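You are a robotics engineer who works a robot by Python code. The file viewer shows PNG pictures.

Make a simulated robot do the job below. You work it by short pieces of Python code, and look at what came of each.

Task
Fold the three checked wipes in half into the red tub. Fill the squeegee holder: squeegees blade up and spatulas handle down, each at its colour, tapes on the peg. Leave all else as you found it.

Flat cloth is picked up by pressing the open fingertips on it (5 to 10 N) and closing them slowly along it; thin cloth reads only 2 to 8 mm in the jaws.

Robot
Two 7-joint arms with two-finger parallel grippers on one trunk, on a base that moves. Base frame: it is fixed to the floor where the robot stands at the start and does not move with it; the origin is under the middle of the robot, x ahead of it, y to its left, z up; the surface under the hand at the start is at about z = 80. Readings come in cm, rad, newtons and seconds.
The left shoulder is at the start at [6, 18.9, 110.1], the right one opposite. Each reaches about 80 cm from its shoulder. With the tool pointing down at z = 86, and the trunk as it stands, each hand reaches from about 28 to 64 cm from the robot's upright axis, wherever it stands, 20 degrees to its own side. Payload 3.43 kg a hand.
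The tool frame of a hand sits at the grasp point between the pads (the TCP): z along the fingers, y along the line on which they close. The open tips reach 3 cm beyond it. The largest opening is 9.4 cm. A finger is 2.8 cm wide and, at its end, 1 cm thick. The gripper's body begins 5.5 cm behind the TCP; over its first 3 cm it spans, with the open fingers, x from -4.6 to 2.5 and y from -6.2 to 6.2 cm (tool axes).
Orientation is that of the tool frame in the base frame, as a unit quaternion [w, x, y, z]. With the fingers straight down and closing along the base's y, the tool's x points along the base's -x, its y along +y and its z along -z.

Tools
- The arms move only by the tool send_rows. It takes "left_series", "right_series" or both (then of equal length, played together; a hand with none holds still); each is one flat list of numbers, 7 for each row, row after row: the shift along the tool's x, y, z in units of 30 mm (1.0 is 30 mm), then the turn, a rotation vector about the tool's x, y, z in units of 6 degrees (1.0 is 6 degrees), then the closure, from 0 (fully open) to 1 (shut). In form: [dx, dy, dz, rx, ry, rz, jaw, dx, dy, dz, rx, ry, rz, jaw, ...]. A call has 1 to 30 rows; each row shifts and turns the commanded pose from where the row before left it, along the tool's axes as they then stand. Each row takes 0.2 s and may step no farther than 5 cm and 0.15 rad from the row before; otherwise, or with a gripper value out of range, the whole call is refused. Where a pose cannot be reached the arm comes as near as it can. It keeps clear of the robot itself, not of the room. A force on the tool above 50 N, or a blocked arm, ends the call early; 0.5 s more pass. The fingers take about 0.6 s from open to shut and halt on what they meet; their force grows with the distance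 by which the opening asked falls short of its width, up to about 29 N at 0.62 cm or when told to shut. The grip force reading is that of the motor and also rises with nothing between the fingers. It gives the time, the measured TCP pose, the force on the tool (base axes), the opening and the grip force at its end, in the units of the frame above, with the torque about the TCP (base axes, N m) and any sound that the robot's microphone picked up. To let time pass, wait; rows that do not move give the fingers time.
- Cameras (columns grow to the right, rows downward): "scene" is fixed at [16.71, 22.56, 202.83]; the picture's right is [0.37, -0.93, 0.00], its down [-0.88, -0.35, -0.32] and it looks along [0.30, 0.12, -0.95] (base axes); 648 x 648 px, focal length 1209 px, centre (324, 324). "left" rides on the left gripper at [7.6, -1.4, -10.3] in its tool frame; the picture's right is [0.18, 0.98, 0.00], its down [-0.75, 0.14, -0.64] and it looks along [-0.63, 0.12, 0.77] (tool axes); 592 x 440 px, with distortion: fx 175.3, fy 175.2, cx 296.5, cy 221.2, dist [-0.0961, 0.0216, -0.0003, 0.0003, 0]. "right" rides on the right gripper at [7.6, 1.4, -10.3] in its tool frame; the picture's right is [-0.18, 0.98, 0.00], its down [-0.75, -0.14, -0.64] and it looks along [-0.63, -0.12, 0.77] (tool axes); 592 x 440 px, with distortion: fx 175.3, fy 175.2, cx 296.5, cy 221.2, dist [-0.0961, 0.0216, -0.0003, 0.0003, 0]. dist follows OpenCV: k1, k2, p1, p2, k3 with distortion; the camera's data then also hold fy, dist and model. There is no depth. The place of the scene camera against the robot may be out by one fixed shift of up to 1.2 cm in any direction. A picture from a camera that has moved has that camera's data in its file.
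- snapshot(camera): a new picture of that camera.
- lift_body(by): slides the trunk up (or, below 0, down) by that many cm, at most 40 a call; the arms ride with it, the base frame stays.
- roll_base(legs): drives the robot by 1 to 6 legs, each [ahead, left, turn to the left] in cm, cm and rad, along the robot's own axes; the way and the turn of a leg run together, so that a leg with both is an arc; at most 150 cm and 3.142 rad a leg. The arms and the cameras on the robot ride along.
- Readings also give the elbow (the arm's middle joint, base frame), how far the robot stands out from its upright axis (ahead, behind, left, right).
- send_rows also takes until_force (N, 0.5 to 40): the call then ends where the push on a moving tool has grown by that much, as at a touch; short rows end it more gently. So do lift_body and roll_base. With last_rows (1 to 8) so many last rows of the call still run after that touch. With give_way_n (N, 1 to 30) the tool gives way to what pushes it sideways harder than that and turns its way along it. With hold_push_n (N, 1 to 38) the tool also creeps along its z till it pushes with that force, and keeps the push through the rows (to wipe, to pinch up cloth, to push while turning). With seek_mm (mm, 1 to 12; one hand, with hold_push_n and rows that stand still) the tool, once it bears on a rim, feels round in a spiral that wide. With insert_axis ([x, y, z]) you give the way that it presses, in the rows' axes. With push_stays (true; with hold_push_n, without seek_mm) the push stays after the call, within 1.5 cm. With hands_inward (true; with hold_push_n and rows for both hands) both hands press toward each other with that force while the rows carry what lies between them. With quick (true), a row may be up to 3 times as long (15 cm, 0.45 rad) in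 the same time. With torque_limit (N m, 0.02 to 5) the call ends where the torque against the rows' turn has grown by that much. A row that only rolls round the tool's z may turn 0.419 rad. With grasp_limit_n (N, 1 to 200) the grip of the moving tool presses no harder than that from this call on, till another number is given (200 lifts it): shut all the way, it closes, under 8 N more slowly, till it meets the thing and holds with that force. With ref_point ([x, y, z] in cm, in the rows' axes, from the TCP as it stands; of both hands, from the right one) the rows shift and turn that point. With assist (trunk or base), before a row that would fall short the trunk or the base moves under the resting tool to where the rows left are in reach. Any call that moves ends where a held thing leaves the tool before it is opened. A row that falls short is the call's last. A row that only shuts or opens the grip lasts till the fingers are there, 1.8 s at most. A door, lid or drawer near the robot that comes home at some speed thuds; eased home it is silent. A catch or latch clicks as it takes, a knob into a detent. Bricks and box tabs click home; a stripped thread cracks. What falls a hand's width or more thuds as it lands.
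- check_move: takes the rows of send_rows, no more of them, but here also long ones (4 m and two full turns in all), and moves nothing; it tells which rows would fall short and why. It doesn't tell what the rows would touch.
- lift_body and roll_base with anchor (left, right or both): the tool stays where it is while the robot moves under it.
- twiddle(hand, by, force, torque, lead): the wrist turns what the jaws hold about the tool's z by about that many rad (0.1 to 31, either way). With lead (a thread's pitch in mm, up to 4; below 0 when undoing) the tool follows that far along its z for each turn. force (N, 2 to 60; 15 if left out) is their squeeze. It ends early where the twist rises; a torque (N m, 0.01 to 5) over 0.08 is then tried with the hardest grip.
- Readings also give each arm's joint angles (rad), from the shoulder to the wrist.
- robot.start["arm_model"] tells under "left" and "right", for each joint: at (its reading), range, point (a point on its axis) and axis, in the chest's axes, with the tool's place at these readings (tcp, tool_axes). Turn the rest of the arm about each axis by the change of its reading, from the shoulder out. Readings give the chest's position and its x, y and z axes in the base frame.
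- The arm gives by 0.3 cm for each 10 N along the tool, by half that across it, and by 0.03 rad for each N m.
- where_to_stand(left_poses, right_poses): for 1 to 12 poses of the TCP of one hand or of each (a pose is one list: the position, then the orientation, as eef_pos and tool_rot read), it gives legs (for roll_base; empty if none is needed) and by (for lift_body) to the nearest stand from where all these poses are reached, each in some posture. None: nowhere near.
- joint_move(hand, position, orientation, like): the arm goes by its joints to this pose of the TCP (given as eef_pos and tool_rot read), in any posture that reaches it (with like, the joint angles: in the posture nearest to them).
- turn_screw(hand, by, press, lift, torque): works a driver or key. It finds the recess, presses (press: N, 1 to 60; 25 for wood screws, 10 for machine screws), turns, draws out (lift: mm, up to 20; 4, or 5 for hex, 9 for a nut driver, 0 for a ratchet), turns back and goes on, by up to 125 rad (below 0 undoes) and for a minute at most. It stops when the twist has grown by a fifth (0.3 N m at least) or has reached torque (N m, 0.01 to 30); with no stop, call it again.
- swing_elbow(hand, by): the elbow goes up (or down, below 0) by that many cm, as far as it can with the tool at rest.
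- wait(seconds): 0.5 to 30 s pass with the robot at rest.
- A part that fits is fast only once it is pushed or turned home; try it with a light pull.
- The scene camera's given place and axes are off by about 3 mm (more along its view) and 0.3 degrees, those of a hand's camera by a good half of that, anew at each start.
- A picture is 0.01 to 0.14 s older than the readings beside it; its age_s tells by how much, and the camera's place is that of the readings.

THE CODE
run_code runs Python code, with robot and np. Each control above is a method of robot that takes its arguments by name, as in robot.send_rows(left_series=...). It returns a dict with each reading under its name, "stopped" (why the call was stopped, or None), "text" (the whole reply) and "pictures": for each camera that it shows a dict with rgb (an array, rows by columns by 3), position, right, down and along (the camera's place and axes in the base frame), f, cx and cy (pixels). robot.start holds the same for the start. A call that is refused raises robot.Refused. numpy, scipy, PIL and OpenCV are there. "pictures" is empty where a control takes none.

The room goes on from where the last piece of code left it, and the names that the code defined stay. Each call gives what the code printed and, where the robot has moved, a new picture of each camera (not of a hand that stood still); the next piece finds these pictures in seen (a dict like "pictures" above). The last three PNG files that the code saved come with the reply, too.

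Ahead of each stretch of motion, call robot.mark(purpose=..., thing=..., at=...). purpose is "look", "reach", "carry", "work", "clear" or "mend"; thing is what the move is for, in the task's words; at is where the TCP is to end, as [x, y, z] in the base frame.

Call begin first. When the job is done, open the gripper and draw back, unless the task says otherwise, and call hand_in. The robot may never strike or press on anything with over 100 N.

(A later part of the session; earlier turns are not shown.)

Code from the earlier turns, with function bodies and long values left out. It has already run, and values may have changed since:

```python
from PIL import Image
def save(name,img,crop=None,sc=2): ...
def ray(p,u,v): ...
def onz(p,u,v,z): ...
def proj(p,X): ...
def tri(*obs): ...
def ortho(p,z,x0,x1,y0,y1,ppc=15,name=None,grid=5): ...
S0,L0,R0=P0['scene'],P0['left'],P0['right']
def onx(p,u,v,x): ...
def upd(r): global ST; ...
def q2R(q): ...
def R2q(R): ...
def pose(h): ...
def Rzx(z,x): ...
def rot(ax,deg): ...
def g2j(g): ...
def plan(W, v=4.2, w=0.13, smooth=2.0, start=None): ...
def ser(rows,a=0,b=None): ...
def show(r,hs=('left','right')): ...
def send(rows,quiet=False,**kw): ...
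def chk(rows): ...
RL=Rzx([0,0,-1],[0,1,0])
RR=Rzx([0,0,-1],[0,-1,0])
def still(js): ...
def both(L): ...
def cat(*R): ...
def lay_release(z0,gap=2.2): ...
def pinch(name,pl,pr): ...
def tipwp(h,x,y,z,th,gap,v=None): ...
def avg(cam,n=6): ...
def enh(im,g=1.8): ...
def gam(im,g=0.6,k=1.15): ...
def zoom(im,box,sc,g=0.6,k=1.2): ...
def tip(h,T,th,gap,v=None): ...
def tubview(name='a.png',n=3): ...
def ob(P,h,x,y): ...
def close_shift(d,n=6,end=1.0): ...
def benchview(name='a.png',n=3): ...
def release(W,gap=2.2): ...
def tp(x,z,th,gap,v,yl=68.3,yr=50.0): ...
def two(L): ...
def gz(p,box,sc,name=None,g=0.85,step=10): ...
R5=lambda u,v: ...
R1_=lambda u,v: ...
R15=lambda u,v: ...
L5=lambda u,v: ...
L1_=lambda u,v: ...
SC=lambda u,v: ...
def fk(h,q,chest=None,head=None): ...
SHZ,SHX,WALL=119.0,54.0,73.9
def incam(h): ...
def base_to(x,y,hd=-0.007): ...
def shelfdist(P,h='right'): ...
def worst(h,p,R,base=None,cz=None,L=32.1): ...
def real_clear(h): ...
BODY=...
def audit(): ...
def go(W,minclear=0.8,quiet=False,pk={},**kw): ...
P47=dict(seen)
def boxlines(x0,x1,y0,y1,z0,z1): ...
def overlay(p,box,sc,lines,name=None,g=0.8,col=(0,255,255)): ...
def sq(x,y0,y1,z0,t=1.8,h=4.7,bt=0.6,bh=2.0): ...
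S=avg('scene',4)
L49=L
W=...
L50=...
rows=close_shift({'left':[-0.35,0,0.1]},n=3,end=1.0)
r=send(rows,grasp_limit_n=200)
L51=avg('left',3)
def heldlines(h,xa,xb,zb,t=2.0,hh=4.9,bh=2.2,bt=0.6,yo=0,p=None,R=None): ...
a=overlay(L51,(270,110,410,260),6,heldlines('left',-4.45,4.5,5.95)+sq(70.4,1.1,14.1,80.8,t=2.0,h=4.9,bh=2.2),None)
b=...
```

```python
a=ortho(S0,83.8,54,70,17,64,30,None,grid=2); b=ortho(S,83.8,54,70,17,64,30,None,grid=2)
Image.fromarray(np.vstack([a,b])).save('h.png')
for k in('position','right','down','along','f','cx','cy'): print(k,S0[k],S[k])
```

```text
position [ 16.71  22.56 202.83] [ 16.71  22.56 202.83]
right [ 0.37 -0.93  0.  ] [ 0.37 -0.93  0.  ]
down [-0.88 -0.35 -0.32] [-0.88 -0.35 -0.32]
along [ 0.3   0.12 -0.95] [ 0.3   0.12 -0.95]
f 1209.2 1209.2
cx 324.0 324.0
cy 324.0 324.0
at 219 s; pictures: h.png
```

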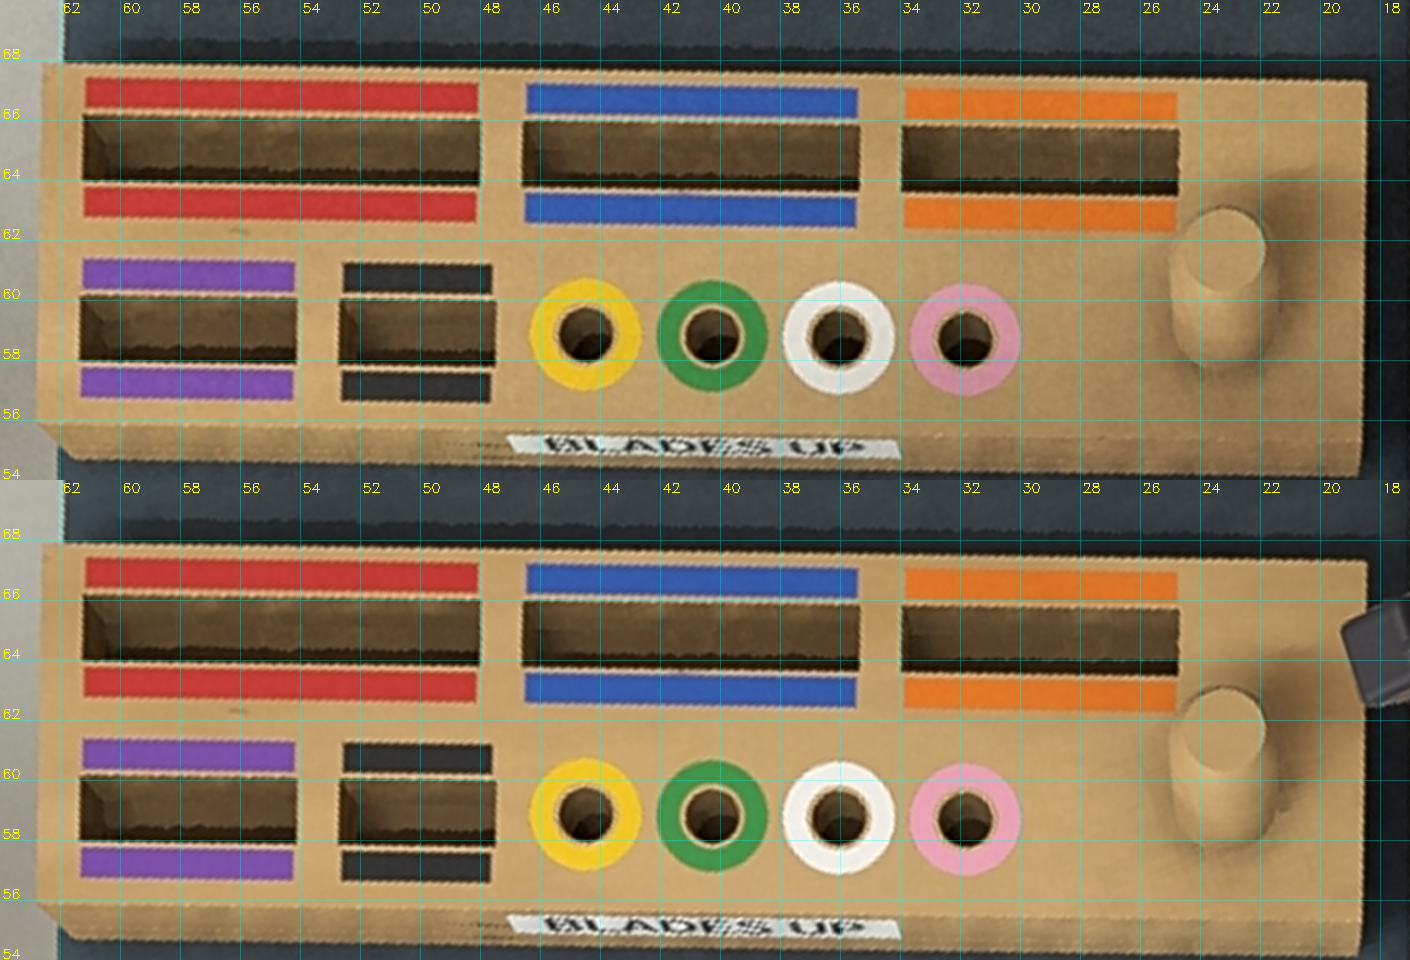

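```python
def tipy(h,T,th,gap,v=None,yaw=-0.8):
    R=rot('z',yaw)*rot('y',-th)*(RL if h=='left' else RR); w=(np.array(T,float)-3*R.apply([0,0,1]),R,gap); return w+((v,) if v else ())
robot.mark(purpose='carry',thing='orange squeegee',at=[65.0,29.3,88.0])
W={'left':[tip('left',[65.55,9.9,86.8],14,None,2.0),tip('left',[65.8,12.5,88.7],15,None,2.8),tipy('left',[65.8,26.3,88.7],15,None,3.8),tipy('left',[64.6,29.3,88.5],15,None,2.5)]}
r=go(W)
L52=avg('left',4); S52=avg('scene',3)
gz(L52,(170,20,430,270),4,'o.png'); gz(S52,(360,180,540,340),6,'s.png');
```

```text
clearance (shelf, wall): {'left': (1.0, 5.6)}
rows 10 every row is in reach
t 221.2 stopped: None | base [2.33, -0.31, 0.002] chest z 104.21
  left [63.76, 29.34, 91.49] z [ 0.26  0.   -0.97] y [ 0.97 -0.01  0.26] F [0.3, -0.7, -1.2] gap 1.92 gf 29.2 elbow [33.6, 24.0, 121.91] q [0.208, 0.738, 0.246, 1.108, 0.068, 0.792, -1.829]
  > left joints allow a turn about the tool's z of: [1.047, -4.712]
  real clearance {'left': (1.7, 29.9)}
at 221 s; pictures: scene, left, o.png, s.png
```

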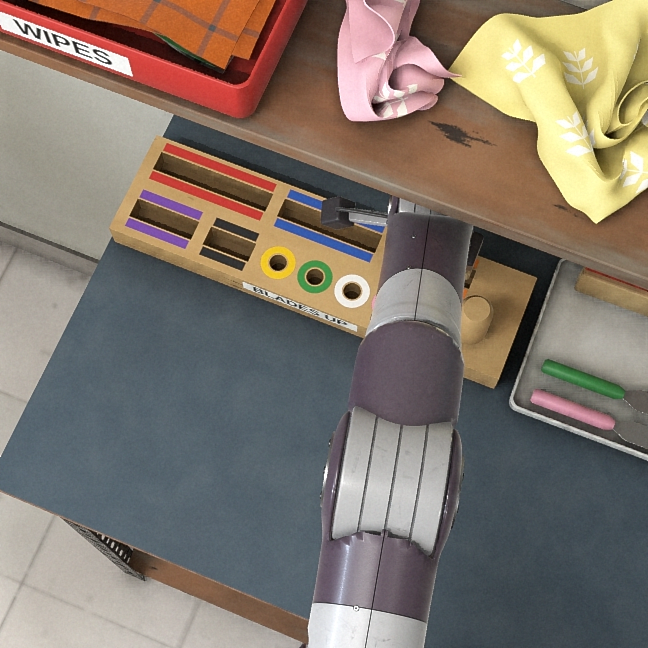

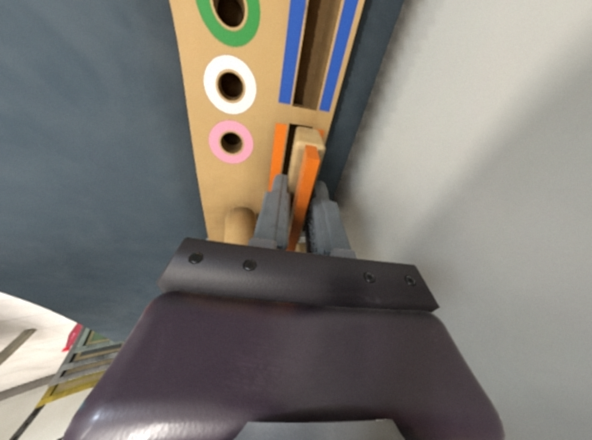

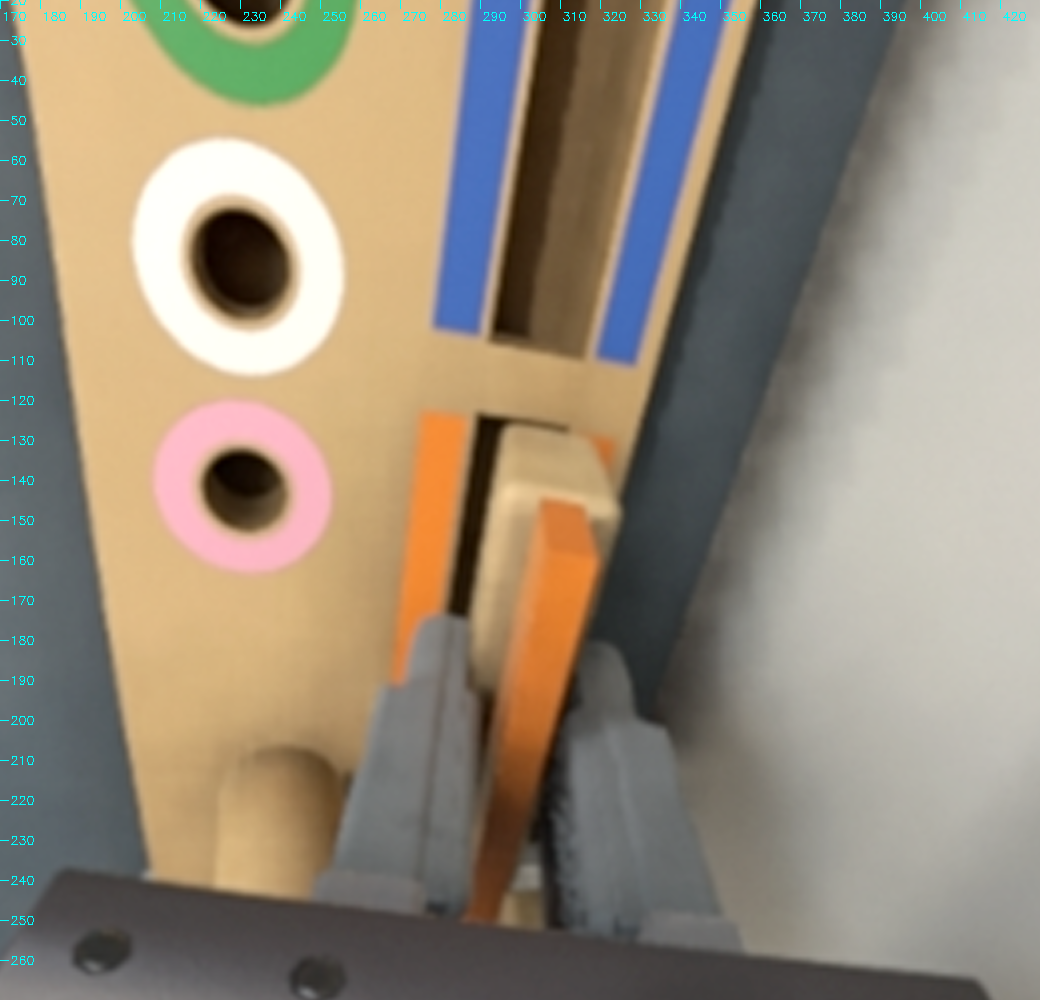

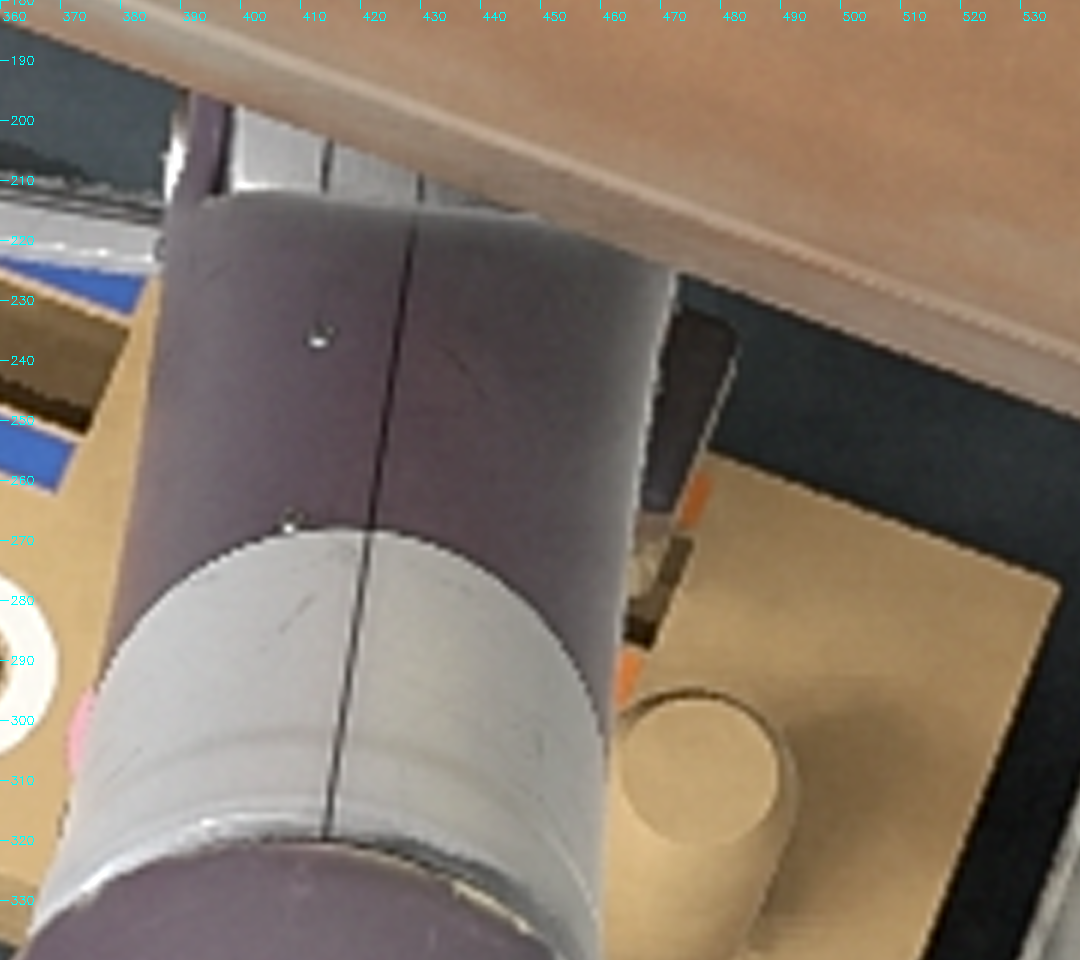

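```python
from scipy.optimize import minimize
from scipy.ndimage import map_coordinates, gaussian_filter
SH=S
HZ=83.8; HC=np.array([62.,41.,HZ])
def chroma(rgb):
    f=gaussian_filter(rgb.astype(float),(0.6,0.6,0))+6; s=f.sum(2,keepdims=True); return f/s
def samp(img,uv): return np.stack([map_coordinates(img[...,c],[uv[:,1],uv[:,0]],order=1,mode='nearest') for c in range(3)],1)
gx,gy=np.meshgrid(np.arange(56.4,67.3,0.08),np.arange(24,62,0.08),indexing='ij')
GP=np.stack([gx.ravel(),gy.ravel(),np.full(gx.size,HZ)],1)
TPL=samp(chroma(SH['rgb']),proj(SH,GP)); TL=samp(SH['rgb'].astype(float),proj(SH,GP)).mean(1)
SLOT={'red':(65.05,54.6,13.25),'blue':(64.85,40.95,11.25),'orange':(64.65,29.33,9.25),'purple':(59.0,57.75,7.25),'black':(58.9,50.1,5.25)}
HOLE={'yellow':(58.85,44.5),'green':(58.8,40.25),'white':(58.75,36.03),'pink':(58.7,31.8)}
ok=np.ones(len(GP),bool)
for x,y,l in SLOT.values(): ok&=~((abs(GP[:,0]-x)<1.1)&(abs(GP[:,1]-y)<l/2))
for x,y in HOLE.values(): ok&=np.hypot(GP[:,0]-x,GP[:,1]-y)>0.95
ok&=~((GP[:,1]<25.3)&(GP[:,0]<63.3))
def hT(P,q): return rot('z',q[3]).apply(np.atleast_2d(P)-HC)+HC+q[:3]
def fitholder(pic,q0,excl=(),vmax=168,rad=14,free=(0,1,2,3),ok2=None):
    C=chroma(pic['rgb']); q0=np.array(q0,float)
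    uv=proj(pic,hT(GP,q0)); m=ok&(uv[:,1]>4)&(uv[:,1]<vmax)&(uv[:,0]>4)&(uv[:,0]<588)&(np.abs(hT(GP,q0)[:,1]-pic['position'][1])<rad)
    if ok2 is not None: m&=ok2
    for (a,b,c,d) in excl: m&=~((uv[:,0]>a)&(uv[:,0]<c)&(uv[:,1]>b)&(uv[:,1]<d))
    P=GP[m][::2]; T=TPL[m][::2]; T=T-T.mean(0)
    def cost(z):
        q=q0.copy(); q[list(free)]=z; V=samp(C,proj(pic,hT(P,q))); V=V-V.mean(0); return -(V*T).sum()/np.sqrt((V*V).sum()*(T*T).sum())
    z=q0[list(free)]
    for s in(0.4,0.1):
        r=minimize(cost,z,method='Nelder-Mead',options=dict(initial_simplex=np.vstack([z,z+s*np.eye(len(z))]),xatol=2e-3,fatol=1e-6)); z=r.x
    q=q0.copy(); q[list(free)]=z; print('holder fit',q.round(2),'ncc',round(-r.fun,3),'n',len(P)); return q
def slotlines(q):
    ln=[]; Ry=rot('z',-0.8)
    for x,y,l in SLOT.values():
        c=[hT(np.array([x,y,HZ])+Ry.apply([a*1.13,b*l/2,0]),q)[0] for a,b in((-1,-1),(-1,1),(1,1),(1,-1))]; ln+=[(c[i],c[(i+1)%4]) for i in range(4)]
    for x,y in HOLE.values():
        for rr in(0.9,1.87):
            c=[hT([x+rr*np.cos(a),y+rr*np.sin(a),HZ],q)[0] for a in np.linspace(0,2*np.pi,17)]; ln+=[(c[i],c[i+1]) for i in range(16)]
    return ln
q=fitholder(L52,[0.75,0,0.4,0],excl=[(288,122,330,260)])
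print('orange slot',hT([*SLOT['orange'][:2],HZ],q))
p,R=pose('left'); print('bottom',p+R.apply([0,0,5.95]))
a=overlay(L52,(190,0,370,200),5,slotlines(q),None); b=overlay(SH,(100,120,500,360),4,slotlines(np.zeros(4)),'s.png')
Image.fromarray(a).save('o.png')
```

```text
holder fit [ 0.4  -0.1   0.76  0.06] ncc 0.998 n 6897
orange slot [[65.06 29.23 84.56]]
bottom [65.3  29.36 85.74]
code79:9: RuntimeWarning: invalid value encountered in cast
  cv2.polylines(im,[np.round(uv*16).astype(np.int32)],False,col,1,cv2.LINE_AA,4)
at 221 s; pictures: s.png, o.png
```

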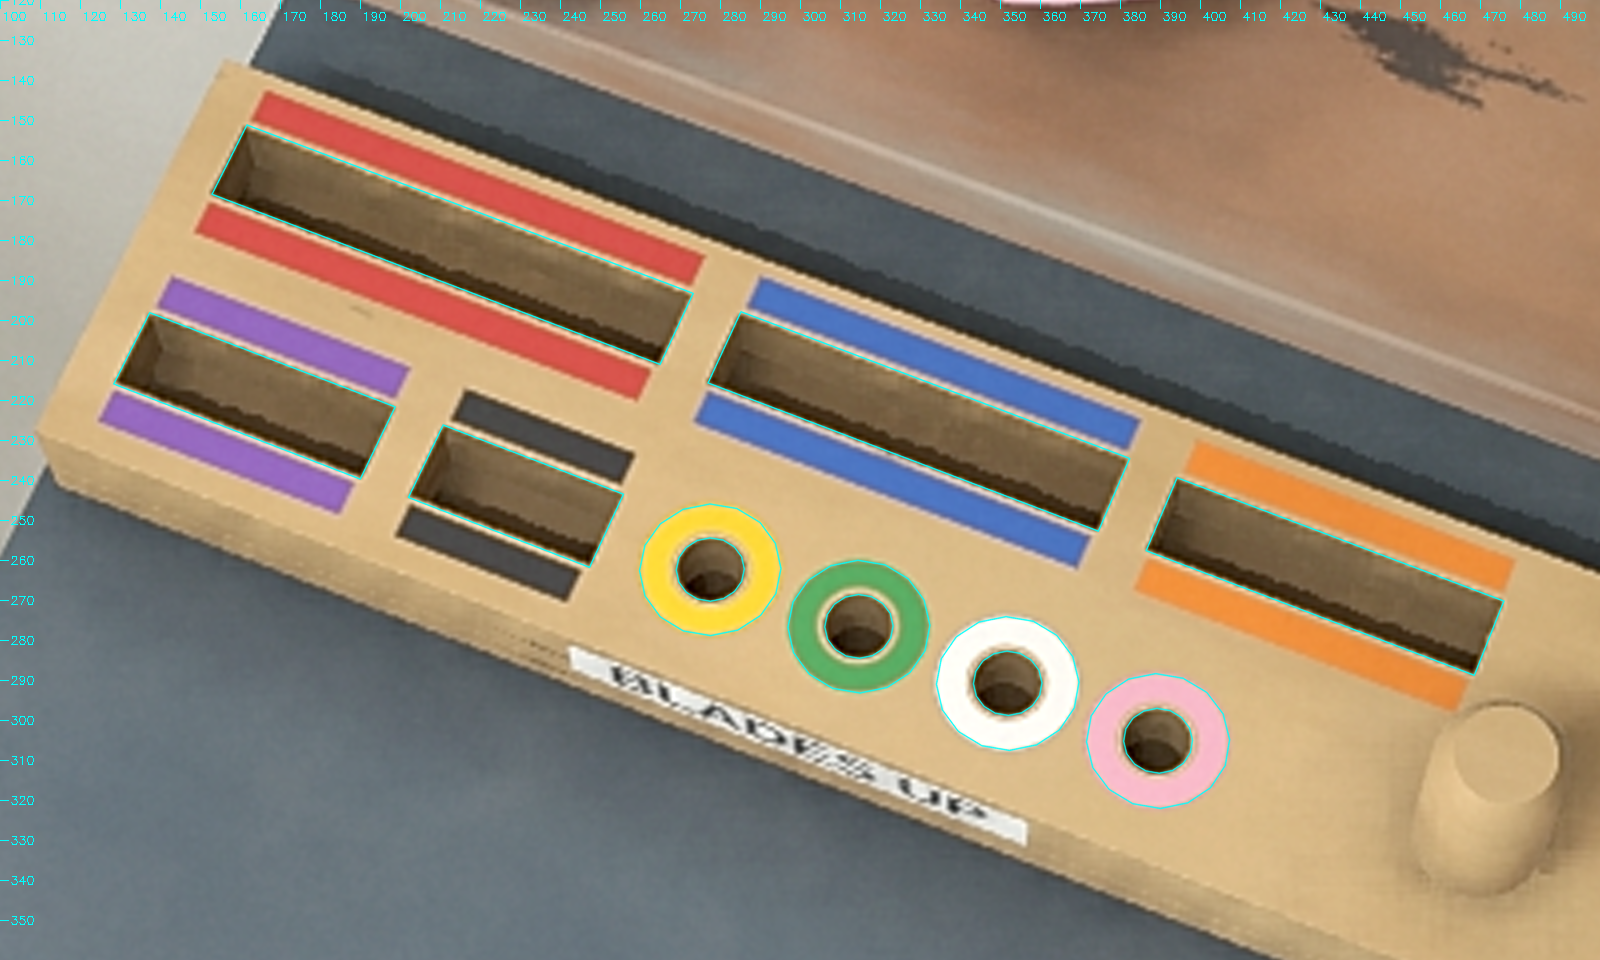

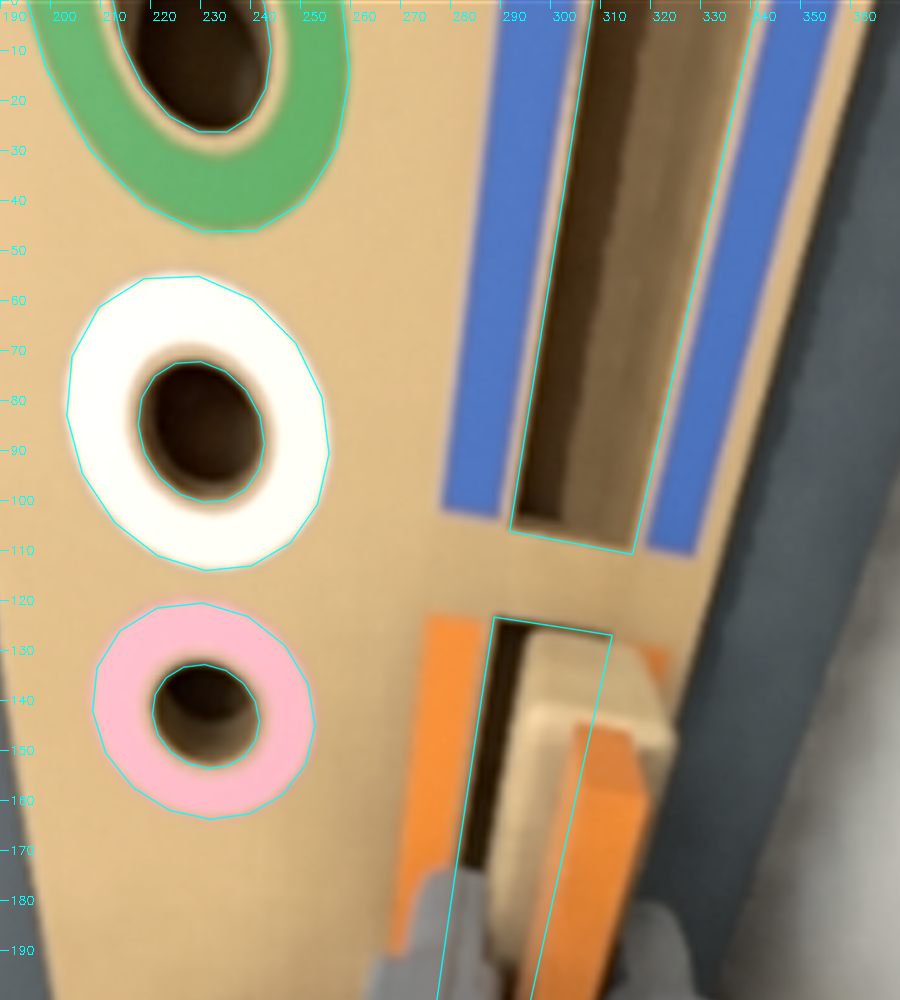

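```python
def bot(h,B,th,zb,gap=None,v=None,yaw=-0.75,xo=0.):
    R=rot('z',yaw)*rot('y',-th)*(RL if h=='left' else RR); w=(np.array(B,float)-R.apply([xo,0,zb]),R,gap); return w+((v,) if v else ())
robot.mark(purpose='carry',thing='orange squeegee',at=[64.4,29.3,88.45])
W={'left':[bot('left',[65.11,29.29,85.0],13,5.95,None,0.8),bot('left',[65.16,29.29,83.9],10,5.95,None,0.7),bot('left',[65.24,29.29,82.6],8,5.95,None,0.7)]}
r=go(W,until_force=4,pk=dict(smooth=1.5))
L53=avg('left',3); gz(L53,(220,60,400,260),5,'o.png');
p,R=pose('left'); print('bottom',p+R.apply([0,0,5.95]))
```

```text
clearance (shelf, wall): {'left': (1.6, 5.7)}
rows 6 every row is in reach
t 223.1 stopped: None | base [2.33, -0.31, 0.002] chest z 104.21
  left [64.43, 29.25, 88.51] z [ 0.14 -0.   -0.99] y [ 0.99 -0.01  0.14] F [0.5, -2.2, -0.2] gap 1.92 gf 29.2 elbow [36.11, 24.29, 118.09] q [0.197, 0.922, 0.173, 0.942, 0.038, 0.965, -1.799]
  > left joints allow a turn about the tool's z of: [1.222, -4.712]
  real clearance {'left': (2.9, 26.8)}
bottom [65.27 29.23 82.62]
at 223 s; pictures: scene, left, o.png
```

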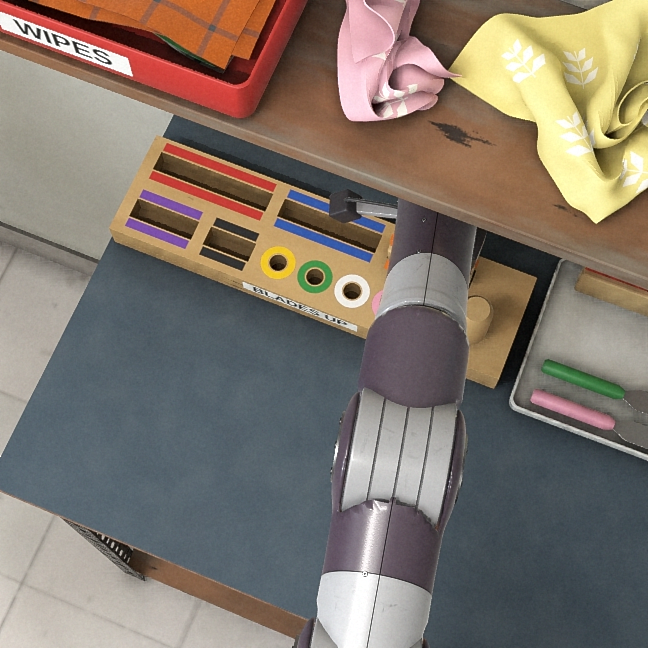

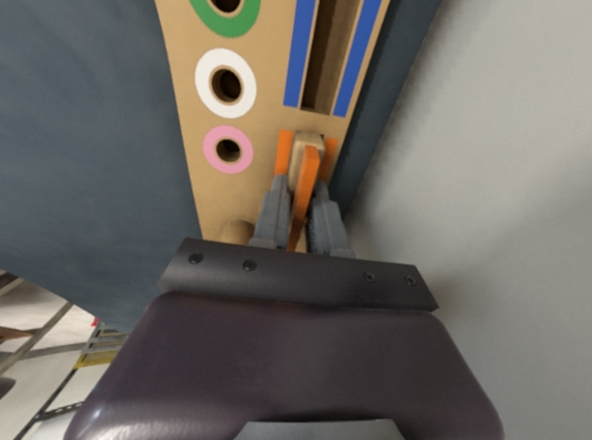

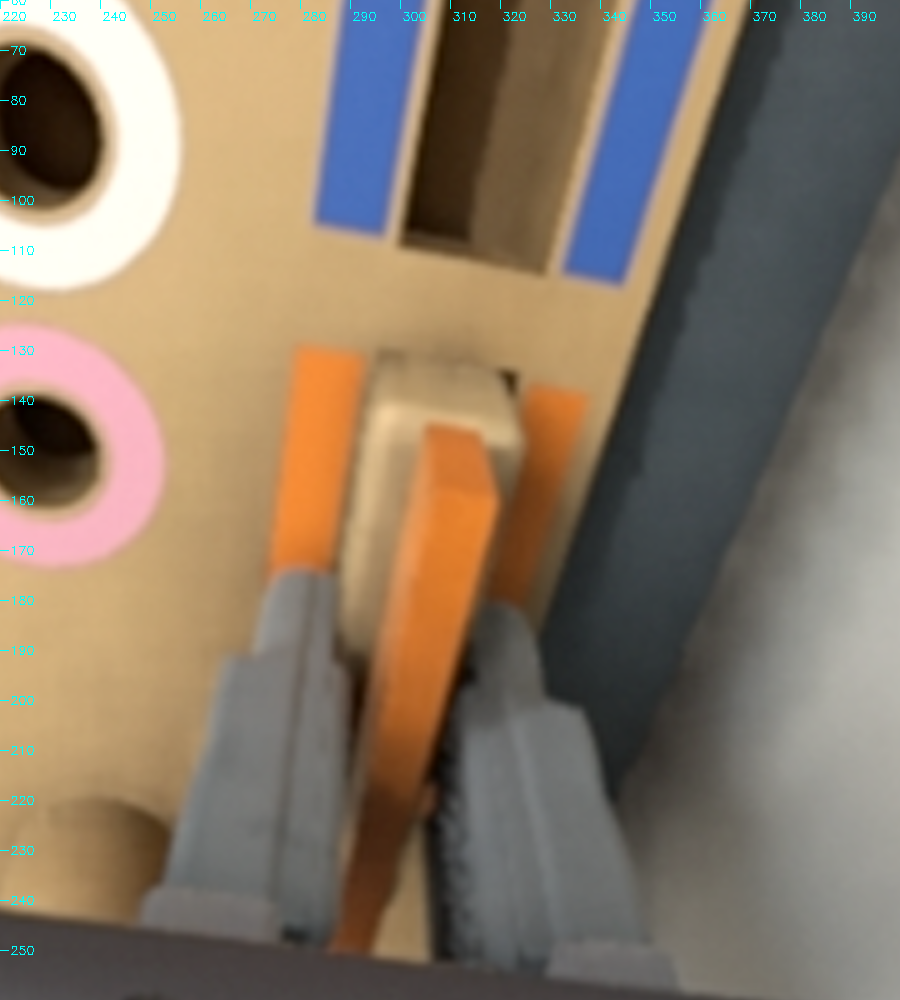

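```python
R53=avg('right',4)
def sq2(x,y0,y1,z0): return sq(x,y0,y1,z0,t=2.0,h=4.9,bh=2.3)
a=overlay(L49,(260,190,340,260),8,sq2(65.8,-3.2,3.7,80.8),None)
print({k:P47[k]['position'] for k in P47})
ln=sq2(65.0,-3.2,3.7,80.4)+sq2(69.6,-11.1,-0.2,80.4)+sq2(69.6,-17.9,-13.0,80.4)+sq2(69.6,1.1,14.1,80.4)
uv=proj(R53,np.array([[65,-18,80],[70,14,88],[70,-18,88],[65,4,80]])); print(uv)
Image.fromarray(a).save('o.png')
overlay(R53,(60,40,260,260),5,ln,'r.png');
Image.fromarray(gam(R53['rgb'],0.85,1.05)).resize((1184,880),Image.BICUBIC).save('l.png')
```

```text
{'scene': array([ 16.71,  22.56, 202.83]), 'right': array([ 43.01, -16.58, 106.41]), 'left': array([ 42.57,  18.11, 106.37])}
[[205.13  91.91]
 [232.31 261.02]
 [136.89 109.08]
 [251.13 207.61]]
at 223 s; pictures: o.png, r.png, l.png
```

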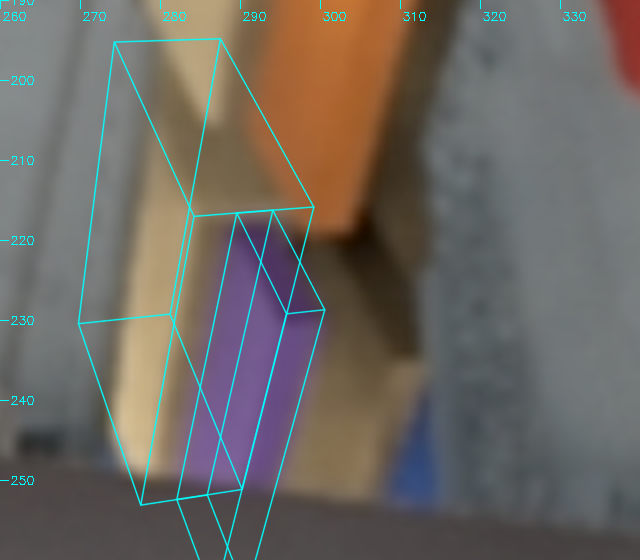

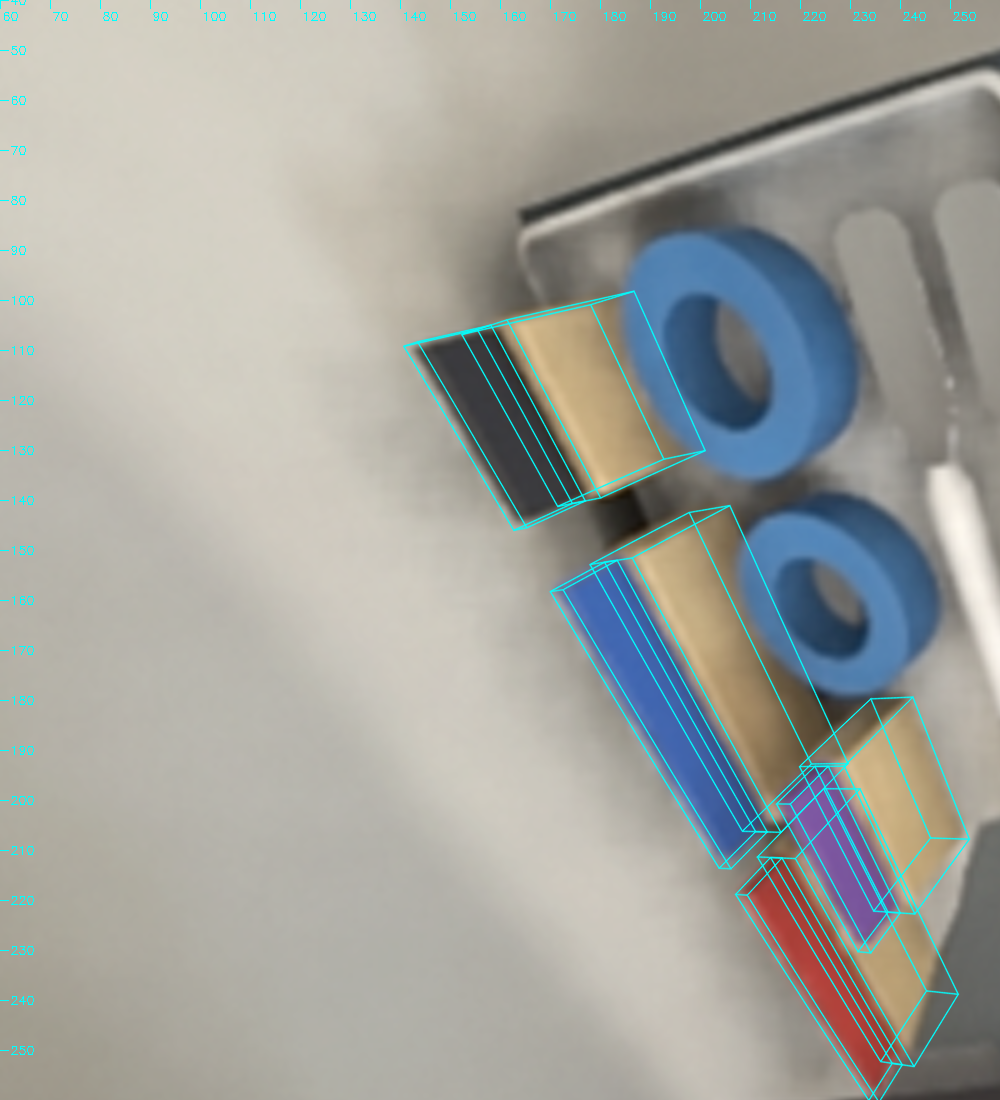

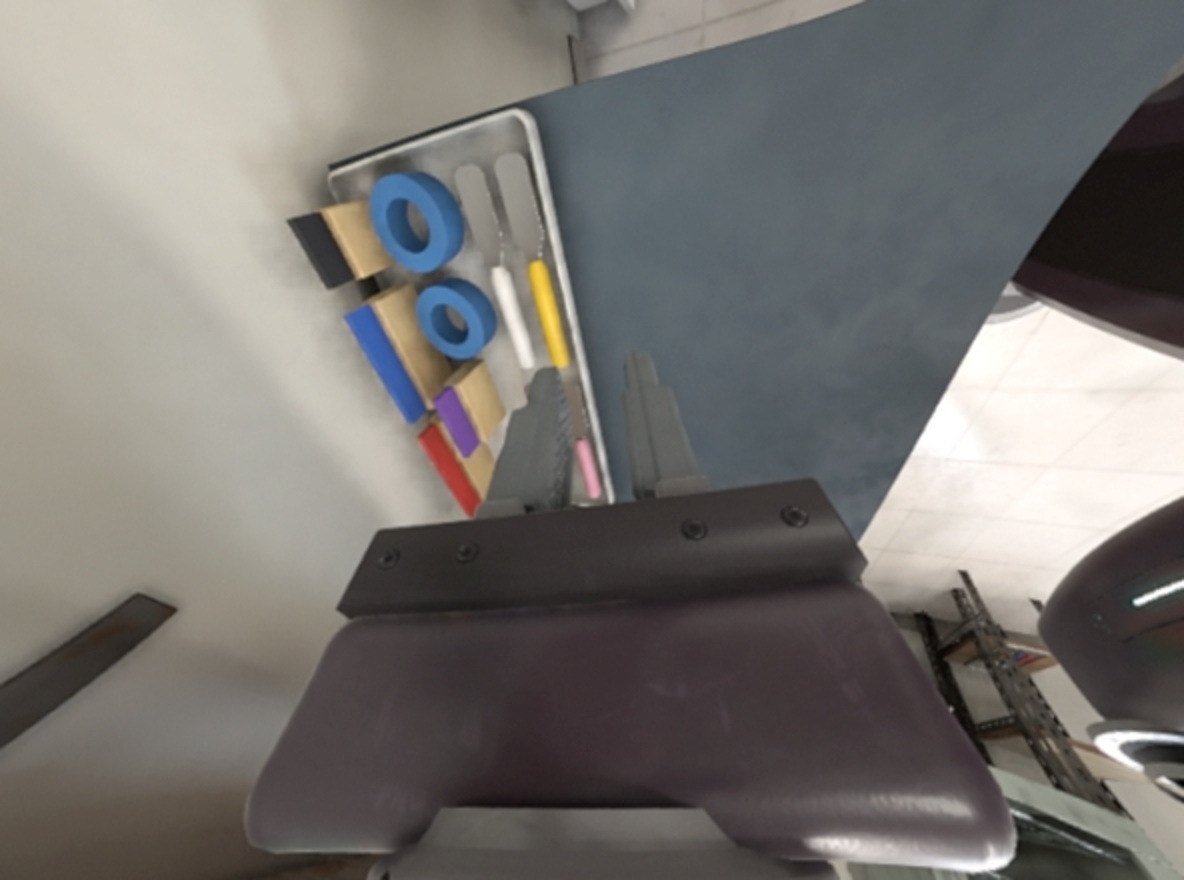

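```python
robot.mark(purpose='clear',thing='orange squeegee',at=[64.5,28.5,91])
r=send({'left':still([g2j(3.2)]*3)},quiet=True)
robot.mark(purpose='reach',thing='purple squeegee',at=[65.3,0.15,86.7])
W={'left':[tipy('left',[65.05,29.2,87.0],12,3.2,1.5),tipy('left',[65.3,27.5,88.3],16,3.2,2.5),tip('left',[65.5,20,88.5],17,3.2),tip('left',[65.45,2.5,88.4],17,3.2),tip('left',[65.45,0.3,87.2],16,3.2,2.2)]}
r=go(W)
L54=avg('left',3)
overlay(L54,(220,80,400,260),5,sq2(65.7,-3.3,3.6,80.8)+sq2(70.4,1.1,14.1,80.8),'o.png');
```

```text
clearance (shelf, wall): {'left': (1.5, 5.8)}
rows 11 every row is in reach
t 226.9 stopped: None | base [2.33, -0.31, 0.002] chest z 104.2
  left [64.6, 0.23, 90.14] z [ 0.28  0.   -0.96] y [0.96 0.   0.28] F [0.5, -0.4, -0.3] gap 3.22 gf 0.1 elbow [34.51, 9.1, 118.8] q [-0.351, 0.883, 0.194, 0.948, -0.129, 0.857, -1.145]
  > left joints allow a turn about the tool's z of: [1.745, -4.014]
  real clearance {'left': (3.1, 26.1)}
at 227 s; pictures: scene, left, o.png
```

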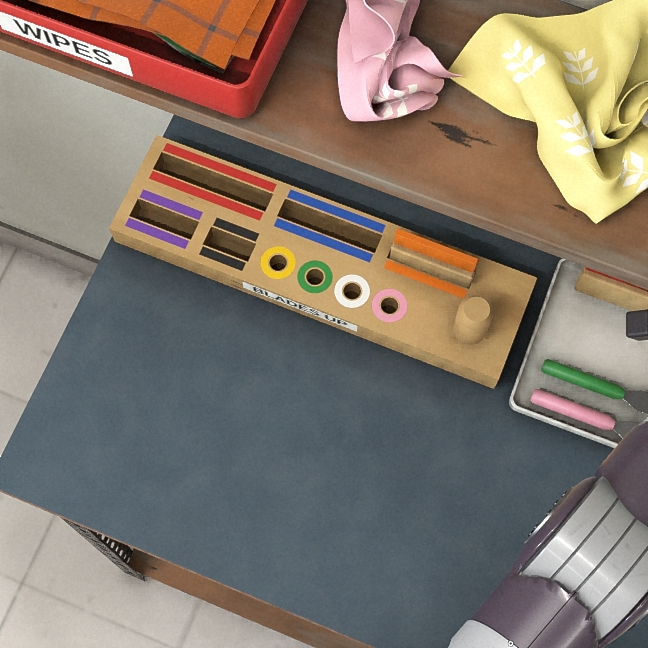

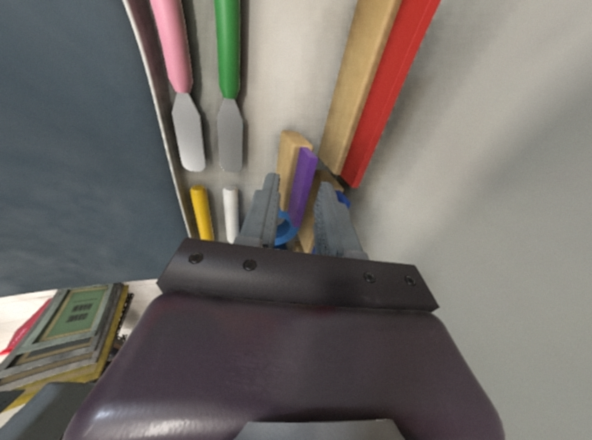

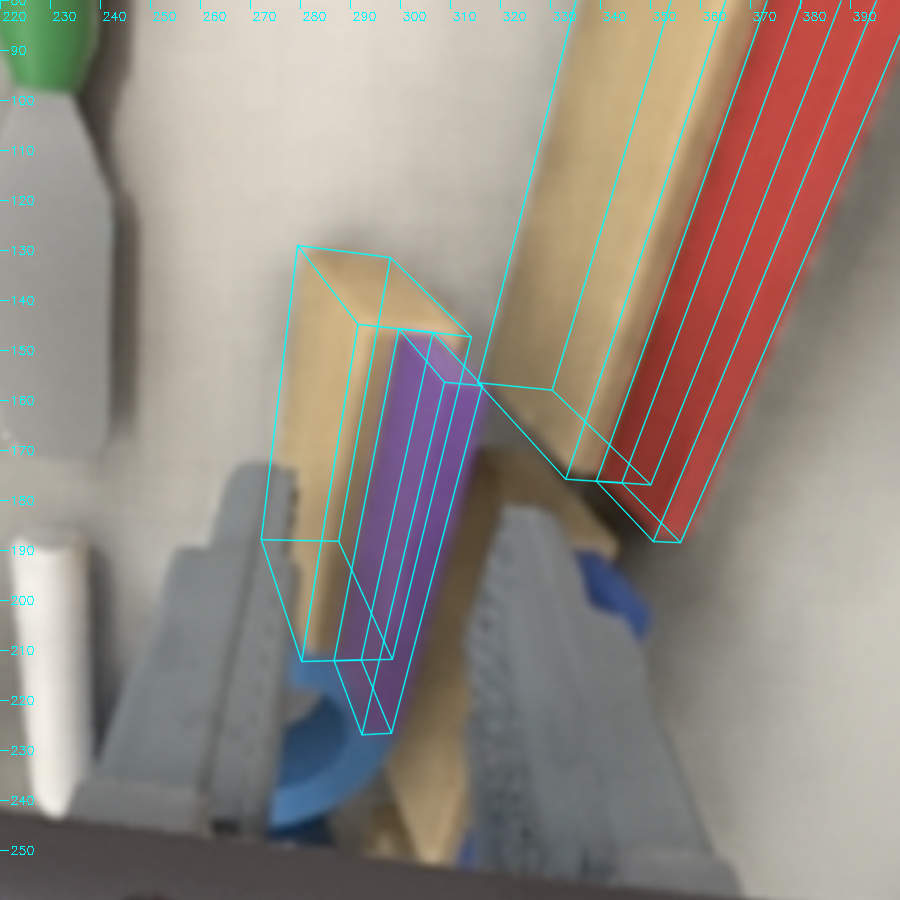

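```python
def tipclose(d,g0=3.2,g1=2.0,n=3):
    rows={}
    for h,dv in d.items():
        p,R=pose(h); st=R.inv().apply(np.array(dv,float))/3/n
        rows[h]=np.array([list(st)+[0,0,0,g2j(g)] for g in np.linspace(g0,g1,n+1)[1:]]+[[0,0,0,0,0,0,1.0]]*2)
    return rows
W={'left':[tip('left',[65.8,0.17,85.5],14,3.2,1.5),tip('left',[66.0,0.17,83.8],12,3.2,1.2)]}
r=go(W,until_force=6,quiet=True)
if r and not r['stopped']:
    r=send(tipclose({'left':[-0.6,0,0.1]}))
    L55=avg('left',3)
    overlay(L55,(260,110,400,260),6,heldlines('left',-3.43,3.43,5.95),'o.png');
for th in (15,17,20,23):
    for T in([69.9,-4,83.5],[69.3,-4,88],[69.9,-15.4,83.7]):
        p,R,_=tip('right',T,th,3.2); print(th,T,worst('right',p,R),round(WALL-(p+R.apply(BODY))[:,0].max(),1))
```

```text
clearance (shelf, wall): {'left': (3.1, 5.2)}
rows 5 every row is in reach
t 230.2 stopped: None | base [2.33, -0.31, 0.002] chest z 104.2
  left [64.71, 0.28, 86.78] z [ 0.21  0.   -0.98] y [ 0.98 -0.    0.21] F [0.7, -0.8, -0.3] gap 1.9 gf 29.0 elbow [35.91, 8.91, 115.9] q [-0.342, 0.997, 0.168, 0.866, -0.093, 0.909, -1.183]
  > left joints allow a turn about the tool's z of: [1.745, -4.189]
15 [69.9, -4, 83.5] [57.5, 20.8, 54.8, 5.0] 1.1
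15 [69.3, -4, 88] [57.3, 17.3, 58.3, 1.7] 1.7
15 [69.9, -15.4, 83.7] [55.6, 27.3, 47.8, 6.4] 1.1
17 [69.9, -4, 83.5] [56.8, 24.0, 49.7, 4.7] 1.4
17 [69.3, -4, 88] [56.5, 20.3, 53.4, 1.6] 2.0
17 [69.9, -15.4, 83.7] [54.8, 29.8, 43.3, 6.4] 1.4
20 [69.9, -4, 83.5] [55.6, 28.1, 42.9, 4.6] 1.9
20 [69.3, -4, 88] [55.3, 24.3, 46.7, 1.7] 2.5
20 [69.9, -15.4, 83.7] [53.7, 33.3, 36.8, 6.4] 1.9
23 [69.9, -4, 83.5] [54.5, 31.7, 36.6, 4.7] 2.4
23 [69.3, -4, 88] [54.2, 27.8, 40.5, 1.9] 3.0
23 [69.9, -15.4, 83.7] [52.5, 36.5, 30.6, 6.6] 2.4
at 230 s; pictures: scene, left, o.png
```

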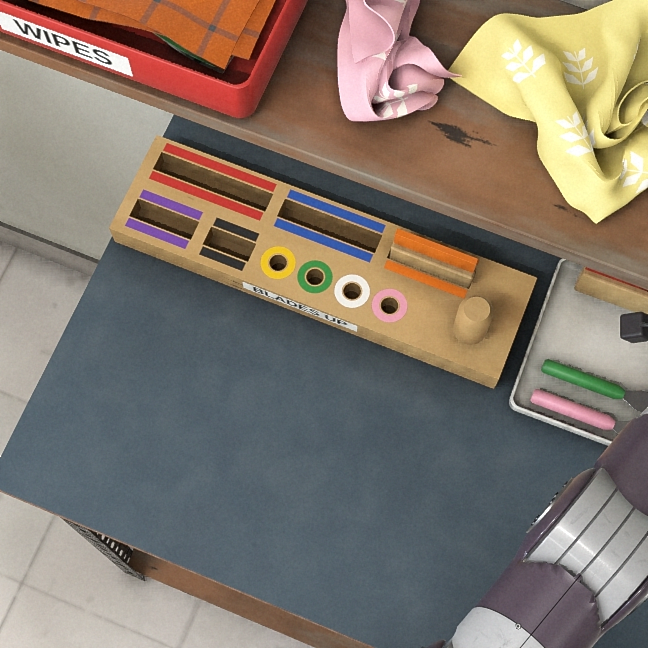

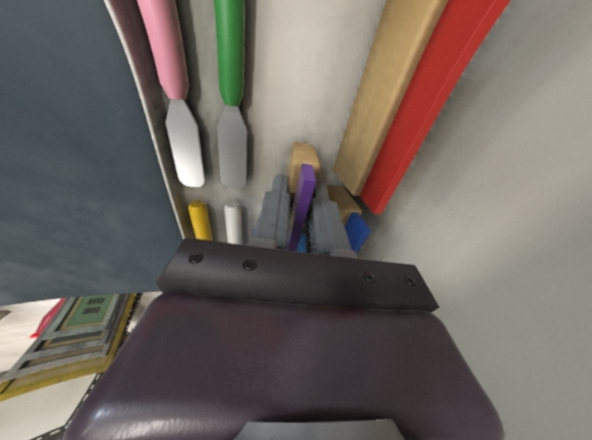

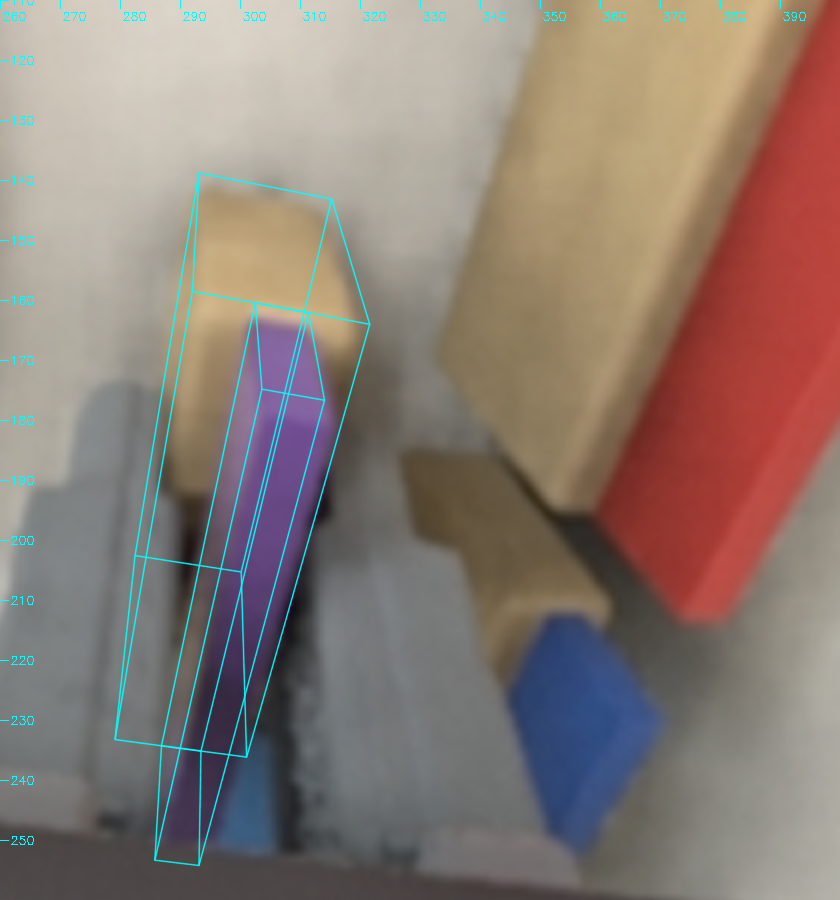

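```python
robot.mark(purpose='reach',thing='blue squeegee (purple squeegee lifted in the left hand)',at=[67.8,-4,91.0])
W={'left':[tip('left',[65.0,1.5,86.5],14,None,2.0),tip('left',[61,9.5,88.5],15,None),tip('left',[55,11,89.3],14,None),tip('left',[53,11,89.5],13,None)],
   'right':[tip('right',[49,-9,93.7],17,2.8),tip('right',[55,-8,91.8],20,3.4),tip('right',[65.5,-4.5,89.3],22,3.4),tip('right',[68.9,-4,88.2],21,3.4,2.5)]}
r=go(W)
R56=avg('right',3)
ln=sq2(69.6,-11.1,-0.2,80.4)+sq2(69.6,-17.9,-13.0,80.4)+sq2(69.6,1.1,14.1,80.4)
a=overlay(R56,(200,20,400,260),4.5,ln,None); b=gz(R56,(200,20,400,260),4.5,None,0.8); Image.fromarray(np.hstack([a,b])).save('o.png')
```

```text
clearance (shelf, wall): {'left': (2.8, 6.0), 'right': (1.5, 3.1)}
rows 10 every row is in reach
t 233.1 stopped: None | base [2.33, -0.31, 0.002] chest z 104.36
  left [52.38, 11.04, 92.38] z [ 0.23 -0.   -0.97] y [0.97 0.   0.23] F [0.2, -0.6, -0.8] gap 1.9 gf 28.9 elbow [26.2, 15.2, 129.1] q [-0.194, 0.333, 0.386, 1.632, -0.08, 0.565, -1.312]
  right [67.81, -3.93, 91.04] z [ 0.36 -0.   -0.93] y [-0.93  0.   -0.36] F [0.1, 0.1, 1.2] gap 3.33 gf 0.1 elbow [35.4, -11.21, 118.78] q [-0.283, 0.923, 0.129, 0.96, -0.143, 0.782, -1.203]
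  > left joints allow a turn about the tool's z of: [1.571, -4.189]
  > right joints allow a turn about the tool's z of: [4.189, -1.745]
  real clearance {'left': (6.6, 44.8), 'right': (1.6, 25.3)}
at 233 s; pictures: scene, right, left, o.png
```

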